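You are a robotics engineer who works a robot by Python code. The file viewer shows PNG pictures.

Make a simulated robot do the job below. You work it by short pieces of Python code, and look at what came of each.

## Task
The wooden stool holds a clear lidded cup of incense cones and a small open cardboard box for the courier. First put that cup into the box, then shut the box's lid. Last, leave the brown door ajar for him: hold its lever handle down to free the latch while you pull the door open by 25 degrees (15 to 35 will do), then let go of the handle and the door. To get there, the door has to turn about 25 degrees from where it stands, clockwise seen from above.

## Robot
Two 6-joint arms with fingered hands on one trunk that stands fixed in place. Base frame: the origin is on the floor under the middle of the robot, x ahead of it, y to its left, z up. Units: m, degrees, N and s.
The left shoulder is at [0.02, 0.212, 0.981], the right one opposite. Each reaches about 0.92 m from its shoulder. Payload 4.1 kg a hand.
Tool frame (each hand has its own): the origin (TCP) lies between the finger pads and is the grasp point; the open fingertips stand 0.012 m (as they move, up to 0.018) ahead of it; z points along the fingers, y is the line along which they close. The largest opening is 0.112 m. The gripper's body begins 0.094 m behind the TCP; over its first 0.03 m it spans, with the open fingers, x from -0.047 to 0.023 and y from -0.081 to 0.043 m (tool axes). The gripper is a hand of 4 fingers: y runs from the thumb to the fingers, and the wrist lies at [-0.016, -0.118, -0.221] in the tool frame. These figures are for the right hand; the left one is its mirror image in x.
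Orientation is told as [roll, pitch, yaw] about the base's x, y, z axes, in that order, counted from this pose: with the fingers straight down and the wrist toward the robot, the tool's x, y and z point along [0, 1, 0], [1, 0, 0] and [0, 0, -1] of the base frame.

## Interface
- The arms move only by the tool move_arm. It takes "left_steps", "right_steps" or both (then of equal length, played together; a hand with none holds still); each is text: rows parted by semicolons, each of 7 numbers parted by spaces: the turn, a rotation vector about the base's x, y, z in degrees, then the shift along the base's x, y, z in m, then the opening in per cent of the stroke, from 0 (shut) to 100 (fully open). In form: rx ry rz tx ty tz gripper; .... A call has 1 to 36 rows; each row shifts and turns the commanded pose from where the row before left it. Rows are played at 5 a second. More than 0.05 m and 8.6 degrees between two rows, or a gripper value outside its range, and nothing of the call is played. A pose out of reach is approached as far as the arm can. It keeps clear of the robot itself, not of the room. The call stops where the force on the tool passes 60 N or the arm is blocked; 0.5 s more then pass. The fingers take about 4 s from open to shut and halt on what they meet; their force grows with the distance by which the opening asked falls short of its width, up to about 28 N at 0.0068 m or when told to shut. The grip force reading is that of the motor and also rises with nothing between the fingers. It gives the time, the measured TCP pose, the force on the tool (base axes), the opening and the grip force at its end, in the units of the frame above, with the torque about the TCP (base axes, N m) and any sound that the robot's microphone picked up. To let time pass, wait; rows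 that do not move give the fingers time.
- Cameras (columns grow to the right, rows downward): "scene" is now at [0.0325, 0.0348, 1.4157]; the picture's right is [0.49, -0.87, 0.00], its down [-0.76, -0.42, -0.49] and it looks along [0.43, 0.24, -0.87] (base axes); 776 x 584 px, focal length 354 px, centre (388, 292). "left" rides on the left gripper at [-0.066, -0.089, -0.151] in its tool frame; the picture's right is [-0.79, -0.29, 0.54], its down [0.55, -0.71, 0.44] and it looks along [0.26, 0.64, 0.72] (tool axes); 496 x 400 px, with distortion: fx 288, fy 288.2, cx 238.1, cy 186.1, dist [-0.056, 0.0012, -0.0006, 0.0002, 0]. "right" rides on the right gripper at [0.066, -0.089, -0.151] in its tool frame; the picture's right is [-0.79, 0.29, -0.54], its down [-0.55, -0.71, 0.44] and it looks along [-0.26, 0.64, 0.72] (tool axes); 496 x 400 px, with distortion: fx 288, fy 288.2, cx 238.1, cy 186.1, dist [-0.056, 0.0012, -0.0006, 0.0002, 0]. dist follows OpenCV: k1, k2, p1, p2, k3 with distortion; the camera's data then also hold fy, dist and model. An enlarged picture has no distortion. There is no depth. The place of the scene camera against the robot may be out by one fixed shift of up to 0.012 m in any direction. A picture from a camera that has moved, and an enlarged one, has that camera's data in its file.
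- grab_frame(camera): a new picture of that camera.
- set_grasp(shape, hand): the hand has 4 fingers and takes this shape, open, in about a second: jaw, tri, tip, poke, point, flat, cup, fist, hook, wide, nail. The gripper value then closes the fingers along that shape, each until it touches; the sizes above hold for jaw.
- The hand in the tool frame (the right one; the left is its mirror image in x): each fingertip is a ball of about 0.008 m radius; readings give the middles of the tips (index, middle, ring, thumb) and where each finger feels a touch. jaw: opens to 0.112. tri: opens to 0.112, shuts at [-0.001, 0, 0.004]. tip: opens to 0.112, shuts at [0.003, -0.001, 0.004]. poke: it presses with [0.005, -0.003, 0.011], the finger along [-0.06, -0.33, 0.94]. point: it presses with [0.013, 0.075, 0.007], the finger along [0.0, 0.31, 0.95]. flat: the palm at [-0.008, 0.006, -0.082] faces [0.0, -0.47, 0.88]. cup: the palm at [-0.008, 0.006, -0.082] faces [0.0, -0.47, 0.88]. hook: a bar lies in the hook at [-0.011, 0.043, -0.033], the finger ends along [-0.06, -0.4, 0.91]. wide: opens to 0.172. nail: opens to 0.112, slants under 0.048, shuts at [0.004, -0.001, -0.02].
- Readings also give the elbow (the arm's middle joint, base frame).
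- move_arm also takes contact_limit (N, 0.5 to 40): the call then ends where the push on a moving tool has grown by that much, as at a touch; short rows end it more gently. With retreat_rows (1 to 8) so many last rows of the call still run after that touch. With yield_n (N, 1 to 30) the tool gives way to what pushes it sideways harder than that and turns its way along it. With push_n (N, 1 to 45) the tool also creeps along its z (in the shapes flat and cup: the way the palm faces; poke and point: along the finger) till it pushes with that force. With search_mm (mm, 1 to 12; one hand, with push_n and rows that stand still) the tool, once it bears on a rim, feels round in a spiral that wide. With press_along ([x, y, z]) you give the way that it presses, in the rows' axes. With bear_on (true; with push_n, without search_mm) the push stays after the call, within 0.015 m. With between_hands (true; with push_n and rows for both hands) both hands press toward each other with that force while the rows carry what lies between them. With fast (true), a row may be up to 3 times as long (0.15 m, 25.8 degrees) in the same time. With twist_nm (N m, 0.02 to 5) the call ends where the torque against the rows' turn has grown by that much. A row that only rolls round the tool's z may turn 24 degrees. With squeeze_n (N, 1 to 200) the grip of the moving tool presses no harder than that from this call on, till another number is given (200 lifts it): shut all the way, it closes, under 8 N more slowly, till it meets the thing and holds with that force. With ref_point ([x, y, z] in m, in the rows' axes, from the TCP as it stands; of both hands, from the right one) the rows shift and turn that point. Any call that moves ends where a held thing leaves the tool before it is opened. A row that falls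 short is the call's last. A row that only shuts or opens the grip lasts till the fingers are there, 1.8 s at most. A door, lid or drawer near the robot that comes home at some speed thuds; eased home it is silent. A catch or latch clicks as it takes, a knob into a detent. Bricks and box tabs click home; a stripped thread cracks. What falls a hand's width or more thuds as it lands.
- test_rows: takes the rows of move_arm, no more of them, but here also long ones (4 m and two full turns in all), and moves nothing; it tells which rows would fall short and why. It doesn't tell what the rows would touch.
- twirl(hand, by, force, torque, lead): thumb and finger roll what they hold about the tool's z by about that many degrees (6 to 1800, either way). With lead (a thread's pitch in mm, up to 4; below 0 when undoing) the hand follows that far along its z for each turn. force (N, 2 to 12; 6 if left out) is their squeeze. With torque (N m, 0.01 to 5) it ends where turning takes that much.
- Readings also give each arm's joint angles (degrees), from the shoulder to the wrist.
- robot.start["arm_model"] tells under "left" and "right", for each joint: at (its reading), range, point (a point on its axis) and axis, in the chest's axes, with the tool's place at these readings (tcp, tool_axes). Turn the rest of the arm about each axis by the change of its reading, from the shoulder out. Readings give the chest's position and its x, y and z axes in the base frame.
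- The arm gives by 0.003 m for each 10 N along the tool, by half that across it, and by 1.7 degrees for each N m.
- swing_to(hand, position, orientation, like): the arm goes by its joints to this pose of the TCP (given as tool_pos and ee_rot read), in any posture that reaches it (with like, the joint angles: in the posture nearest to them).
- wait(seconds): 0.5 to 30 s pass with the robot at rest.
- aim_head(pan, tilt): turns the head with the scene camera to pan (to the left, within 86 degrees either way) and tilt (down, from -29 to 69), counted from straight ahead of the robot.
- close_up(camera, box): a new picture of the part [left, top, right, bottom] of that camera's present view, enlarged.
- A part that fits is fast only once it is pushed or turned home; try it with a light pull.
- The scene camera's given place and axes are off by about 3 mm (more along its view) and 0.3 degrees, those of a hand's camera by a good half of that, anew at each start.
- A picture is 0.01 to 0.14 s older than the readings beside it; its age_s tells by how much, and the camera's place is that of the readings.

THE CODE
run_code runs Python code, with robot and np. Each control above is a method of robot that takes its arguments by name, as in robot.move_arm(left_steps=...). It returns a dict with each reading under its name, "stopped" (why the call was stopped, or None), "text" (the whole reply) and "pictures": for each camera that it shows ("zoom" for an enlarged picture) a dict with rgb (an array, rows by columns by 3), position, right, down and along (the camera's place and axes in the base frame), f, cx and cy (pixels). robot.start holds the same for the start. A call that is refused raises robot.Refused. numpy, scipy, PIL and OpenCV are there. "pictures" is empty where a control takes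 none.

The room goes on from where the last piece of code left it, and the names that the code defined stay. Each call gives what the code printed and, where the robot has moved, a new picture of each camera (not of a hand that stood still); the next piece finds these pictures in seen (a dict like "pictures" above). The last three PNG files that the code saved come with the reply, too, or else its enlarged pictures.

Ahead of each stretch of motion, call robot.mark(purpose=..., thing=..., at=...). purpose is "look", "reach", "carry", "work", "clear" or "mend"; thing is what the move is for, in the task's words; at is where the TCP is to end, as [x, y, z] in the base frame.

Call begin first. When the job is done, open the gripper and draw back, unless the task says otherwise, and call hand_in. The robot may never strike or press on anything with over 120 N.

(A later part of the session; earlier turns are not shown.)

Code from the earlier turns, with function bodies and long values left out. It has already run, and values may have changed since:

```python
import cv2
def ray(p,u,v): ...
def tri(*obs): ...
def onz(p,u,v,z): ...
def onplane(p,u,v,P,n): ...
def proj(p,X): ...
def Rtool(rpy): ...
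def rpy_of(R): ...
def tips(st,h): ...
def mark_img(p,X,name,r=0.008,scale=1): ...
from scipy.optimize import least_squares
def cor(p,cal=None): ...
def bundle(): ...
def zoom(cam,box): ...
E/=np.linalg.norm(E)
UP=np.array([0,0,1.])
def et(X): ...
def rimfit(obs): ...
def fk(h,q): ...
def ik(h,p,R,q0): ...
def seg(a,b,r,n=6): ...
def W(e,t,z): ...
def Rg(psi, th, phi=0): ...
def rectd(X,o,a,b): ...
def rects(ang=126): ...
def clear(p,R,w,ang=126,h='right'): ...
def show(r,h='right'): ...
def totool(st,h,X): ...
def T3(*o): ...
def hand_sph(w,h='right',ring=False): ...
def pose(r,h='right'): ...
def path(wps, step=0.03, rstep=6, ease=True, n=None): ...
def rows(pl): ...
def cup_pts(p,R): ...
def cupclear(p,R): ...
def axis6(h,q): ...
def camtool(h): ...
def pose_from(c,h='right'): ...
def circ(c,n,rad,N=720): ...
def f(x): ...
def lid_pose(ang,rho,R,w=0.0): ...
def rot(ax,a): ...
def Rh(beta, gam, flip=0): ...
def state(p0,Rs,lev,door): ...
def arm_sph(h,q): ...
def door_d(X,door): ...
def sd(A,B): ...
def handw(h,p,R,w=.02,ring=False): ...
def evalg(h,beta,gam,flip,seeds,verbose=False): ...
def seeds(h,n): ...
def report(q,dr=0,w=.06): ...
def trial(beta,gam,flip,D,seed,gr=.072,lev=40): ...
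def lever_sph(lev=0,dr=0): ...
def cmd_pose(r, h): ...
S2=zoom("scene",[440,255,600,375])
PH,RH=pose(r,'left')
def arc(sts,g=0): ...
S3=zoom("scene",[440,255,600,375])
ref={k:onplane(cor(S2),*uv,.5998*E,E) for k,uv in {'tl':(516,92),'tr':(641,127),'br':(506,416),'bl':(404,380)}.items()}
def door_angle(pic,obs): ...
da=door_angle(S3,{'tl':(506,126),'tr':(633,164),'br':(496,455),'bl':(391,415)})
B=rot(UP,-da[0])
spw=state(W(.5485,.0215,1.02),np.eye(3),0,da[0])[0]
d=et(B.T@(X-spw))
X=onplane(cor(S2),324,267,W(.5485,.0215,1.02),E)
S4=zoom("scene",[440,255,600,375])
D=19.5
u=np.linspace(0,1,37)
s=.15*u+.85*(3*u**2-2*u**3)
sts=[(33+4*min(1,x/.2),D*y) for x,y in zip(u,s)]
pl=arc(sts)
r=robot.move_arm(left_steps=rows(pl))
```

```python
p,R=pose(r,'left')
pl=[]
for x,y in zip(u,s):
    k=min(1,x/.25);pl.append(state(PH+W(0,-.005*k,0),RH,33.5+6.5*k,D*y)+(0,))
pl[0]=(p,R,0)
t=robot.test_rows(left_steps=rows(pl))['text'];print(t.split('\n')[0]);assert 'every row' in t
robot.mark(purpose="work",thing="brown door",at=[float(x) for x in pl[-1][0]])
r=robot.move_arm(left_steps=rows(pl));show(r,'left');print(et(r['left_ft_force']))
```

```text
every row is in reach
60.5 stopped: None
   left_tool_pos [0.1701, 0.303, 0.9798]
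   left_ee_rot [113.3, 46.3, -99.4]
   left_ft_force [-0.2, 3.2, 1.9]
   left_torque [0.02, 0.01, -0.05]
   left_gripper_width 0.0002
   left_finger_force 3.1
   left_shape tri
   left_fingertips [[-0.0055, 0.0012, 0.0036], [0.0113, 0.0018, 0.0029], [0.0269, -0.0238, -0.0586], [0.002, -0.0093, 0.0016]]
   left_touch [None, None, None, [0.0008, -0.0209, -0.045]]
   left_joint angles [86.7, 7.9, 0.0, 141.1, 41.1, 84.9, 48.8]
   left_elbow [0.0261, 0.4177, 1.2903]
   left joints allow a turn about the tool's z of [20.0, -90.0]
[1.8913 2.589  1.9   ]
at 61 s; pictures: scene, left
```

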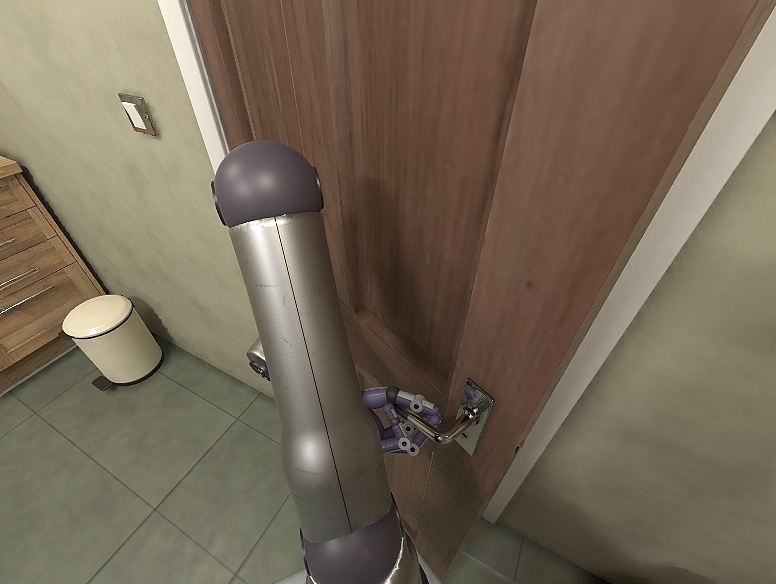

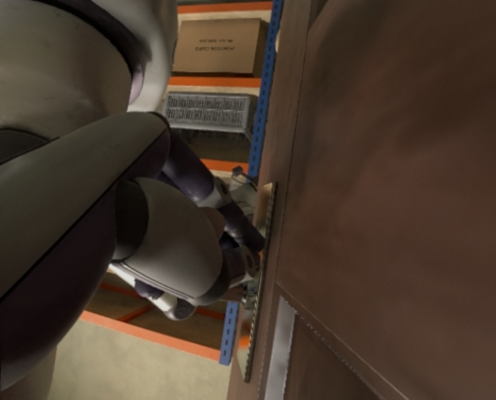

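```python
S5=zoom("scene",[370,355,540,483]);S6=zoom("scene",[340,440,540,584])
for a in (20,21,22): print(a,proj(cor(S5),np.array([state(ref[k],np.eye(3),0,a)[0] for k in ref])).round(0).tolist())
```

```text
20 [[495.0, 59.0], [620.0, 153.0], [513.0, 411.0], [417.0, 325.0]]
21 [[467.0, 83.0], [591.0, 181.0], [488.0, 437.0], [394.0, 348.0]]
22 [[438.0, 108.0], [560.0, 210.0], [462.0, 464.0], [369.0, 371.0]]
at 61 s; pictures: 136_zoom.png, 137_zoom.png
```

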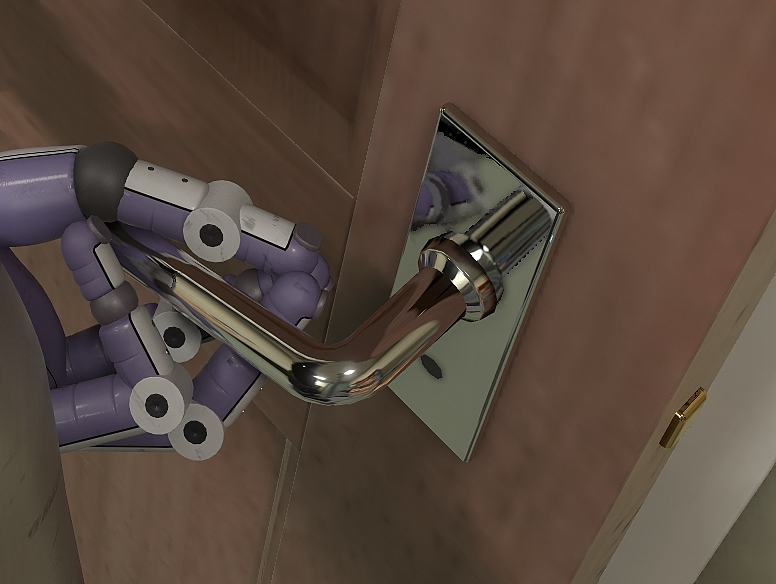

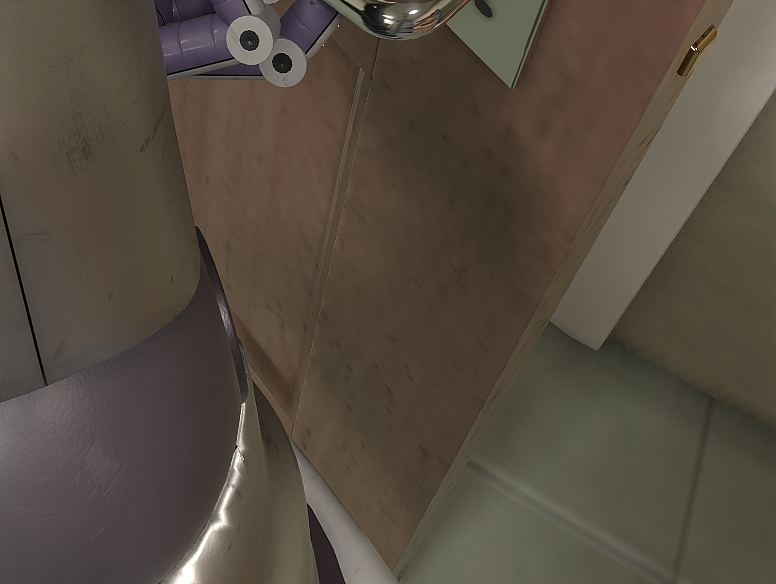

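```python
DA=door_angle(S5,{'tl':(442,107),'tr':(563,208),'br':(465,461)});print(DA);DA=DA[0]
def lever_sph(lev=0,dr=0):
    L=np.array(seg(W(.6,.0215,1.02),W(.548,.0215,1.02),.01)+seg(W(.548,.0215,1.02),W(.548,.08,1.020),.0085,8)+seg(W(.548,.08,1.02),W(.55,.132,1.015),.0085,8))
    L[:,:3]=[state(x[:3],np.eye(3),lev,dr)[0] for x in L];return L
PB=PH+W(0,-.005,0);p,R=pose(r,'left');B=rot(UP,-DA)
wps=[(p,R,0),state(PB,RH,26,19.5)+(0,),state(PB,RH,13,19.6)+(0,),state(PB,RH,5,20.6)+(0,)]
pa=path(wps,step=.004,rstep=2.6)
p1,R1,_=wps[-1]
pb=path([wps[-1],(p1+B@W(-.004,.012,0),R1,22),(p1+B@W(-.012,.045,0),R1,42),(p1+B@W(-.04,.10,.01),R1,60),(p1+B@W(-.09,.17,.03),R1,90)],step=.014)
q=r['left_joint angles']
for p_,R_,g in pa+pb[1:]:
    H=handw('left',p_,R_,g*.00112);q,er=ik('left',p_,R_,q)
    print(round(g),'lever %.3f'%sd(H,lever_sph(0,DA)),report(q,DA,g*.00112),round(er,4))
print(len(pa),len(pb),robot.test_rows(left_steps=rows(pa[::2]+pb[::2]))['text'].split('\n')[0])
```

```text
(np.float64(21.90464246613072), np.float64(1.5317582498165052))
0 lever 0.003 [0.324 0.124 0.98 ] hand-door 0.010 emax 0.388 arm-door 0.061 sh 0.028 upper 0.063 head 0.191 [ 87.   8.   0. 141.  41.  85.  49.] 0.0
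0 lever 0.002 [0.325 0.125 0.98 ] hand-door 0.010 emax 0.389 arm-door 0.062 sh 0.028 upper 0.064 head 0.189 [ 87.   7.   0. 141.  41.  85.  49.] 0.0
0 lever 0.000 [0.325 0.125 0.981] hand-door 0.010 emax 0.389 arm-door 0.063 sh 0.029 upper 0.064 head 0.187 [ 87.   6.   0. 141.  41.  85.  50.] 0.0
0 lever -0.001 [0.326 0.126 0.982] hand-door 0.009 emax 0.390 arm-door 0.065 sh 0.030 upper 0.065 head 0.185 [ 86.   4.   0. 141.  41.  85.  50.] 0.0
0 lever -0.004 [0.327 0.127 0.984] hand-door 0.009 emax 0.391 arm-door 0.064 sh 0.031 upper 0.066 head 0.182 [ 86.   3.   0. 140.  40.  84.  51.] 0.0
0 lever -0.006 [0.327 0.128 0.985] hand-door 0.009 emax 0.392 arm-door 0.064 sh 0.032 upper 0.068 head 0.178 [ 86.   1.   0. 140.  40.  84.  52.] 0.0
0 lever -0.008 [0.328 0.129 0.987] hand-door 0.009 emax 0.392 arm-door 0.063 sh 0.033 upper 0.069 head 0.174 [ 86.  -1.   0. 140.  40.  84.  53.] 0.0
0 lever -0.013 [0.329 0.13  0.989] hand-door 0.008 emax 0.393 arm-door 0.063 sh 0.034 upper 0.071 head 0.170 [ 85.  -4.   0. 140.  40.  83.  54.] 0.0
0 lever -0.017 [0.329 0.131 0.991] hand-door 0.008 emax 0.393 arm-door 0.063 sh 0.035 upper 0.072 head 0.165 [ 85.  -6.   0. 139.  39.  83.  55.] 0.0
0 lever -0.021 [0.33  0.132 0.993] hand-door 0.008 emax 0.393 arm-door 0.062 sh 0.037 upper 0.074 head 0.160 [ 84.  -8.   0. 139.  39.  82.  57.] 0.0
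0 lever -0.021 [0.33  0.133 0.996] hand-door 0.008 emax 0.393 arm-door 0.062 sh 0.038 upper 0.076 head 0.156 [ 83. -11.   0. 139.  39.  82.  58.] 0.0
0 lever -0.017 [0.33  0.134 0.999] hand-door 0.008 emax 0.393 arm-door 0.063 sh 0.039 upper 0.077 head 0.151 [ 83. -13.   0. 138.  38.  81.  60.] 0.0
0 lever -0.013 [0.33  0.135 1.001] hand-door 0.009 emax 0.392 arm-door 0.063 sh 0.040 upper 0.079 head 0.146 [ 82. -16.   0. 138.  38.  81.  61.] 0.0
0 lever -0.013 [0.33  0.136 1.004] hand-door 0.010 emax 0.390 arm-door 0.064 sh 0.041 upper 0.080 head 0.140 [ 81. -18.   0. 138.  37.  80.  63.] 0.0
0 lever -0.012 [0.329 0.137 1.006] hand-door 0.011 emax 0.389 arm-door 0.064 sh 0.041 upper 0.081 head 0.129 [ 80. -20.   0. 138.  36.  80.  64.] 0.0
0 lever -0.009 [0.327 0.138 1.007] hand-door 0.013 emax 0.387 arm-door 0.066 sh 0.041 upper 0.081 head 0.120 [ 80. -21.   0. 138.  36.  79.  64.] 0.0
0 lever -0.008 [0.325 0.14  1.009] hand-door 0.016 emax 0.385 arm-door 0.068 sh 0.040 upper 0.081 head 0.111 [ 80. -23.   0. 138.  35.  79.  65.] 0.0
0 lever -0.008 [0.323 0.141 1.01 ] hand-door 0.018 emax 0.382 arm-door 0.070 sh 0.040 upper 0.081 head 0.105 [ 80. -24.   0. 138.  34.  79.  65.] 0.0
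0 lever -0.009 [0.321 0.142 1.011] hand-door 0.020 emax 0.380 arm-door 0.071 sh 0.039 upper 0.081 head 0.099 [ 79. -25.   0. 138.  34.  79.  66.] 0.0
0 lever -0.010 [0.32  0.143 1.012] hand-door 0.022 emax 0.379 arm-door 0.072 sh 0.039 upper 0.081 head 0.096 [ 79. -26.   0. 137.  33.  79.  66.] 0.0
8 lever -0.008 [0.32  0.147 1.012] hand-door 0.024 emax 0.379 arm-door 0.074 sh 0.041 upper 0.082 head 0.099 [ 81. -25.   0. 137.  33.  80.  65.] 0.0
18 lever -0.002 [0.32  0.153 1.012] hand-door 0.024 emax 0.380 arm-door 0.075 sh 0.043 upper 0.084 head 0.104 [ 82. -24.   0. 136.  33.  80.  63.] 0.0
25 lever 0.001 [0.321 0.161 1.012] hand-door 0.024 emax 0.380 arm-door 0.077 sh 0.047 upper 0.086 head 0.111 [ 84. -23.   0. 135.  32.  81.  62.] 0.0
31 lever 0.004 [0.323 0.17  1.012] hand-door 0.025 emax 0.382 arm-door 0.079 sh 0.052 upper 0.088 head 0.119 [ 86. -22.   0. 134.  32.  82.  60.] 0.0
37 lever 0.008 [0.324 0.18  1.012] hand-door 0.026 emax 0.384 arm-door 0.081 sh 0.058 upper 0.090 head 0.128 [ 88. -20.   0. 132.  31.  83.  59.] 0.0
43 lever 0.013 [0.325 0.191 1.012] hand-door 0.028 emax 0.385 arm-door 0.084 sh 0.063 upper 0.093 head 0.138 [ 90. -18.   0. 131.  31.  84.  57.] 0.0
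46 lever 0.016 [0.325 0.202 1.013] hand-door 0.032 emax 0.385 arm-door 0.088 sh 0.068 upper 0.094 head 0.145 [ 92. -17.   0. 129.  30.  85.  56.] 0.0
50 lever 0.022 [0.325 0.215 1.015] hand-door 0.037 emax 0.384 arm-door 0.093 sh 0.075 upper 0.095 head 0.148 [ 94. -16.   0. 127.  29.  87.  54.] 0.0
53 lever 0.028 [0.323 0.227 1.017] hand-door 0.042 emax 0.383 arm-door 0.099 sh 0.081 upper 0.097 head 0.151 [ 97. -14.   0. 125.  29.  88.  53.] 0.0
57 lever 0.037 [0.321 0.24  1.02 ] hand-door 0.048 emax 0.381 arm-door 0.102 sh 0.089 upper 0.099 head 0.154 [ 99. -13.   0. 123.  28.  90.  51.] 0.0
61 lever 0.048 [0.319 0.253 1.023] hand-door 0.054 emax 0.379 arm-door 0.103 sh 0.096 upper 0.102 head 0.157 [101. -11.   0. 120.  27.  92.  50.] 0.0
65 lever 0.059 [0.317 0.265 1.025] hand-door 0.059 emax 0.377 arm-door 0.104 sh 0.104 upper 0.106 head 0.159 [103. -10.   0. 118.  27.  93.  49.] 0.0
70 lever 0.071 [0.315 0.277 1.028] hand-door 0.065 emax 0.374 arm-door 0.104 sh 0.112 upper 0.109 head 0.162 [104.  -9.   0. 116.  26.  95.  48.] 0.0
74 lever 0.082 [0.312 0.288 1.03 ] hand-door 0.071 emax 0.372 arm-door 0.104 sh 0.117 upper 0.113 head 0.164 [106.  -7.   0. 114.  25.  96.  47.] 0.0
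77 lever 0.092 [0.31  0.299 1.033] hand-door 0.076 emax 0.369 arm-door 0.103 sh 0.123 upper 0.117 head 0.166 [107.  -6.   0. 112.  25.  97.  46.] 0.0
81 lever 0.102 [0.307 0.308 1.035] hand-door 0.082 emax 0.367 arm-door 0.103 sh 0.128 upper 0.118 head 0.168 [109.  -5.   0. 110.  24.  99.  45.] 0.0
84 lever 0.111 [0.305 0.317 1.037] hand-door 0.087 emax 0.364 arm-door 0.104 sh 0.133 upper 0.119 head 0.170 [110.  -4.   0. 108.  24. 100.  44.] 0.0
86 lever 0.118 [0.303 0.324 1.039] hand-door 0.091 emax 0.362 arm-door 0.104 sh 0.137 upper 0.121 head 0.171 [111.  -3.   0. 107.  24. 101.  44.] 0.0
89 lever 0.124 [0.301 0.33  1.041] hand-door 0.094 emax 0.360 arm-door 0.105 sh 0.140 upper 0.122 head 0.172 [111.  -3.   0. 106.  23. 101.  43.] 0.0
90 lever 0.128 [0.3   0.334 1.042] hand-door 0.097 emax 0.359 arm-door 0.105 sh 0.143 upper 0.123 head 0.173 [112.  -2.   0. 105.  23. 102.  43.] 0.0
20 21 every row is in reach
at 61 s; pictures: scene
```

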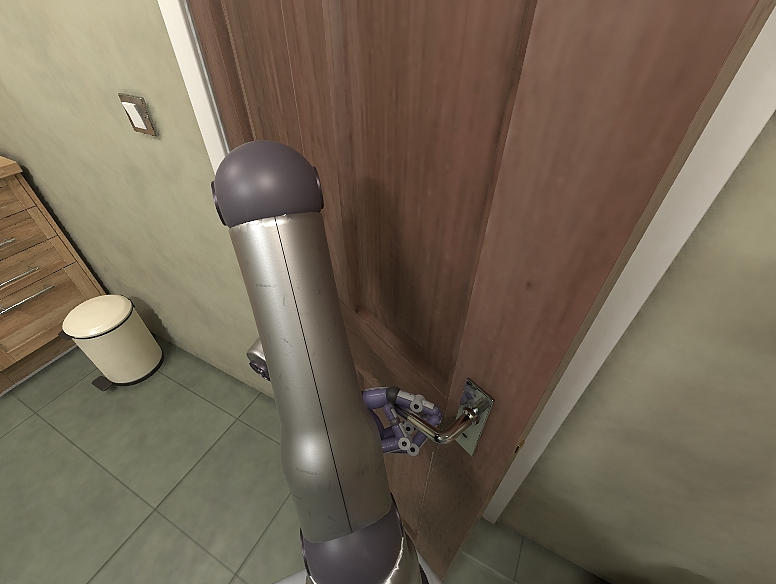

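```python
robot.mark(purpose="clear",thing="lever handle of the brown door",at=[float(x) for x in pb[-1][0]])
r=robot.move_arm(left_steps=rows(pa));show(r,'left');print(et(r['left_ft_force']))
S7=zoom("scene",[370,355,540,483])
```

```text
64.8 stopped: None
   left_tool_pos [0.1572, 0.3139, 1.0122]
   left_ee_rot [60.4, 69.5, -147.7]
   left_ft_force [0.3, 0.2, 0.5]
   left_torque [-0.02, -0.01, -0.01]
   left_gripper_width 0.0002
   left_finger_force 3.6
   left_shape tri
   left_fingertips [[-0.0054, 0.0036, 0.0039], [0.0111, 0.0043, 0.004], [0.0268, -0.0228, -0.0561], [0.0005, -0.0079, 0.0017]]
   left_joint angles [78.6, -25.7, 0.0, 137.4, 33.4, 79.0, 66.6]
   left_elbow [-0.0058, 0.2152, 1.3507]
   left joints allow a turn about the tool's z of [40.0, -160.0]
[ 0.3586 -0.0379  0.5   ]
at 65 s; pictures: scene, left, 141_zoom.png
```

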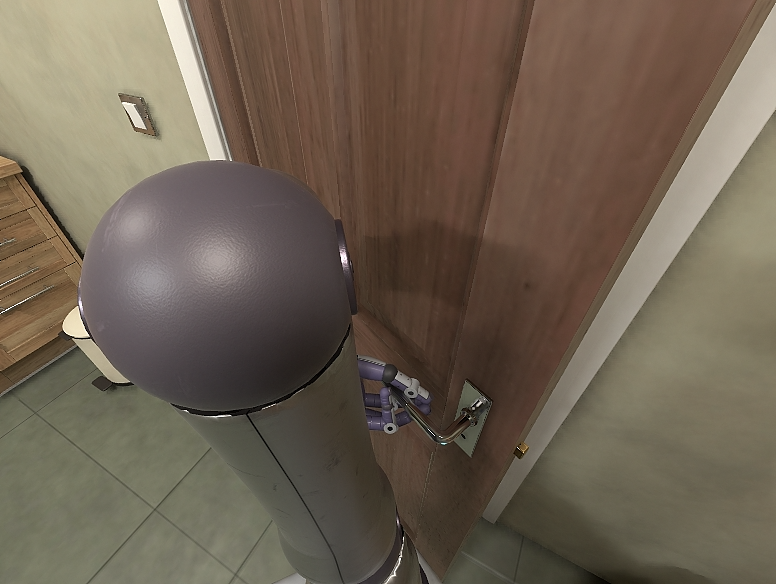

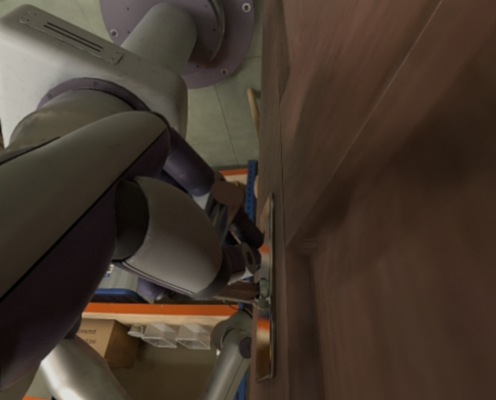

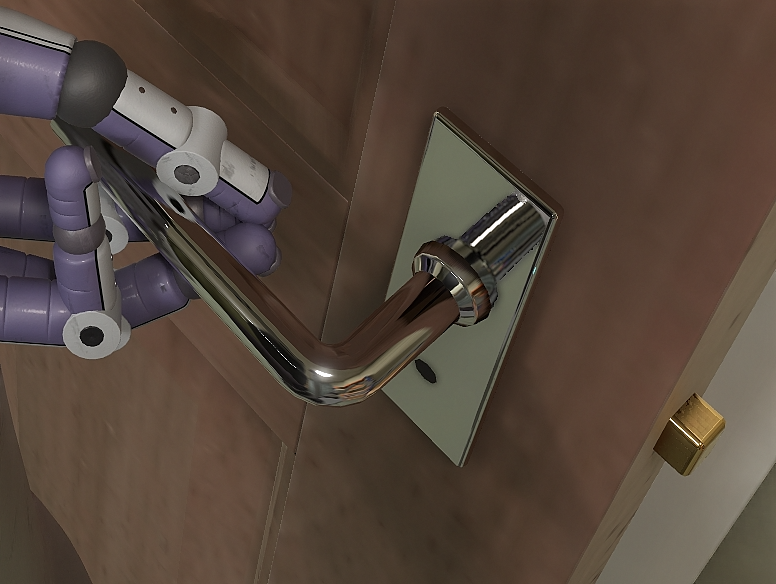

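```python
print(door_angle(S7,{'tl':(436,112),'tr':(556,214),'br':(460,466)}))
r=robot.move_arm(left_steps=rows(pb));show(r,'left')
S8=zoom("scene",[370,355,540,483])
```

```text
(np.float64(22.108431610101402), np.float64(1.609191056578311))
69.3 stopped: None
   left_tool_pos [0.0198, 0.4471, 1.0402]
   left_ee_rot [60.6, 69.4, -147.4]
   left_ft_force [-0.1, -0.2, 0.6]
   left_torque [-0.01, -0.01, 0.01]
   left_gripper_width 0.1022
   left_finger_force 0.1
   left_shape tri
   left_fingertips [[-0.0106, 0.0566, 0.0052], [0.0106, 0.0583, 0.0047], [0.0275, -0.0207, -0.0467], [0.0005, -0.0579, 0.0042]]
   left_joint angles [111.3, -2.2, 0.0, 105.1, 23.2, 101.8, 43.3]
   left_elbow [0.0122, 0.3582, 1.3225]
   left joints allow a turn about the tool's z of [50.0, -30.0]
at 69 s; pictures: scene, left, 144_zoom.png
```

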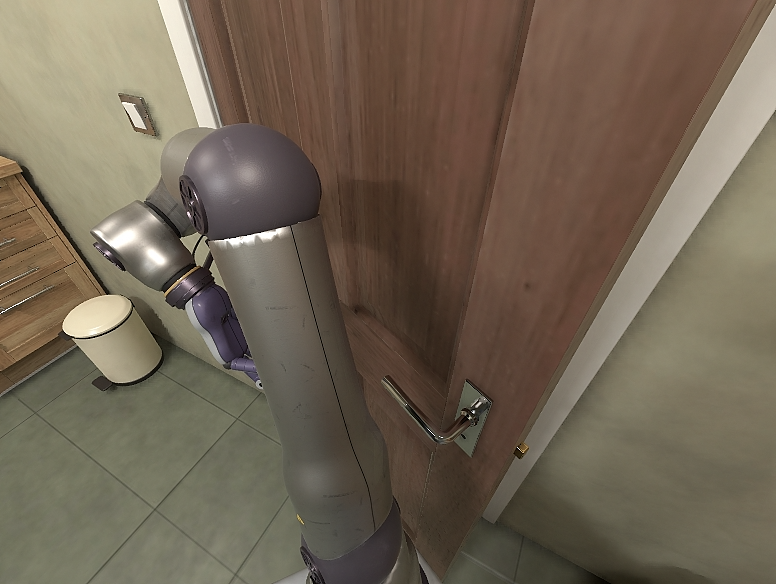

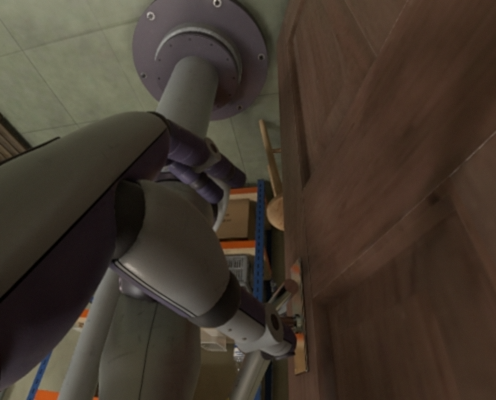

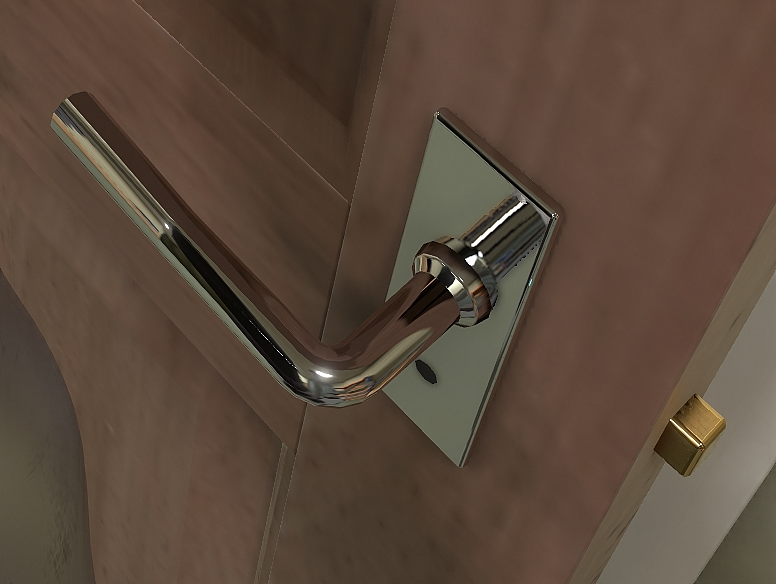

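```python
r=robot.wait(seconds=2)
S9=zoom("scene",[370,355,540,483]);R9=zoom("right",[0,120,240,350])
g=lambda p:cv2.cvtColor(np.ascontiguousarray(p['rgb']),cv2.COLOR_RGB2GRAY).astype(np.float32)
print(cv2.phaseCorrelate(g(S8),g(S9)),r['left_gripper_width'],r['right_gripper_width'],r.get('heard'))
```

```text
((-0.11554184505541798, -0.08054220652479671), 1.0217284574190775) 0.1022 0.1075 None
at 71 s; pictures: scene, 147_zoom.png, 148_zoom.png
```

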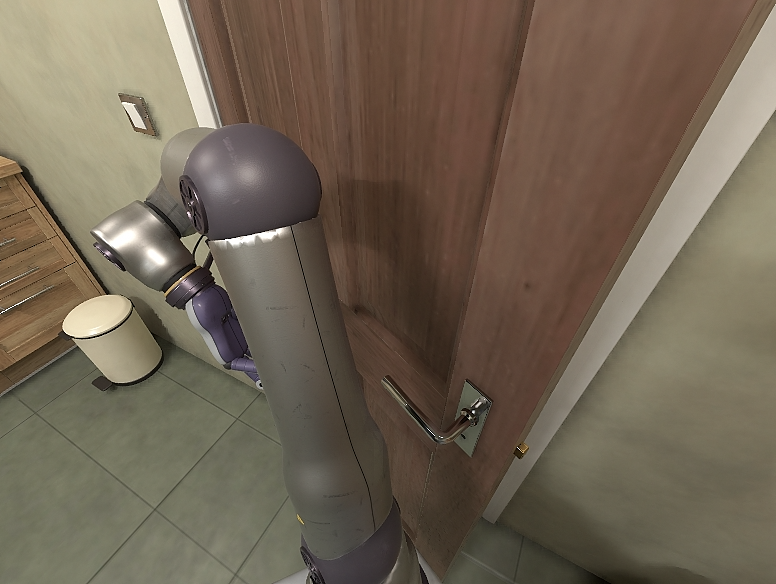

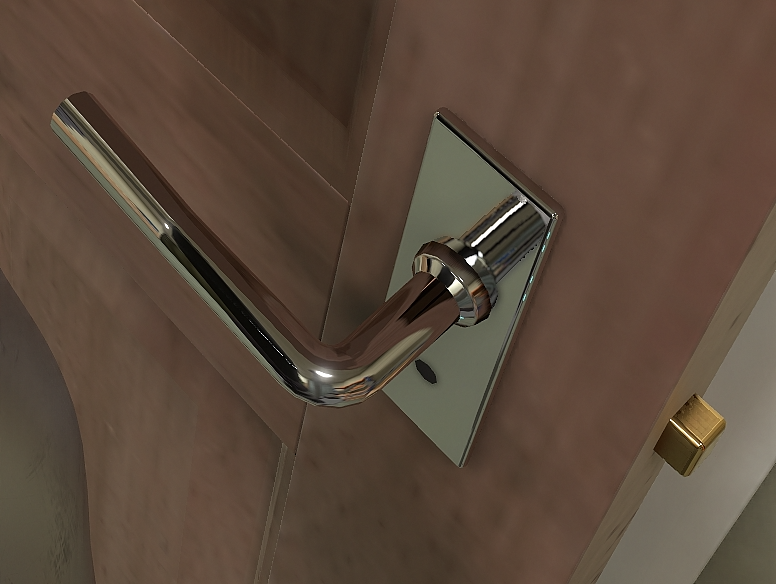

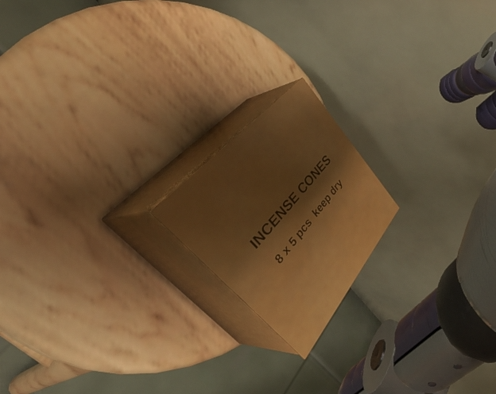

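Request:
hand_in()

```text
Handed in.
```

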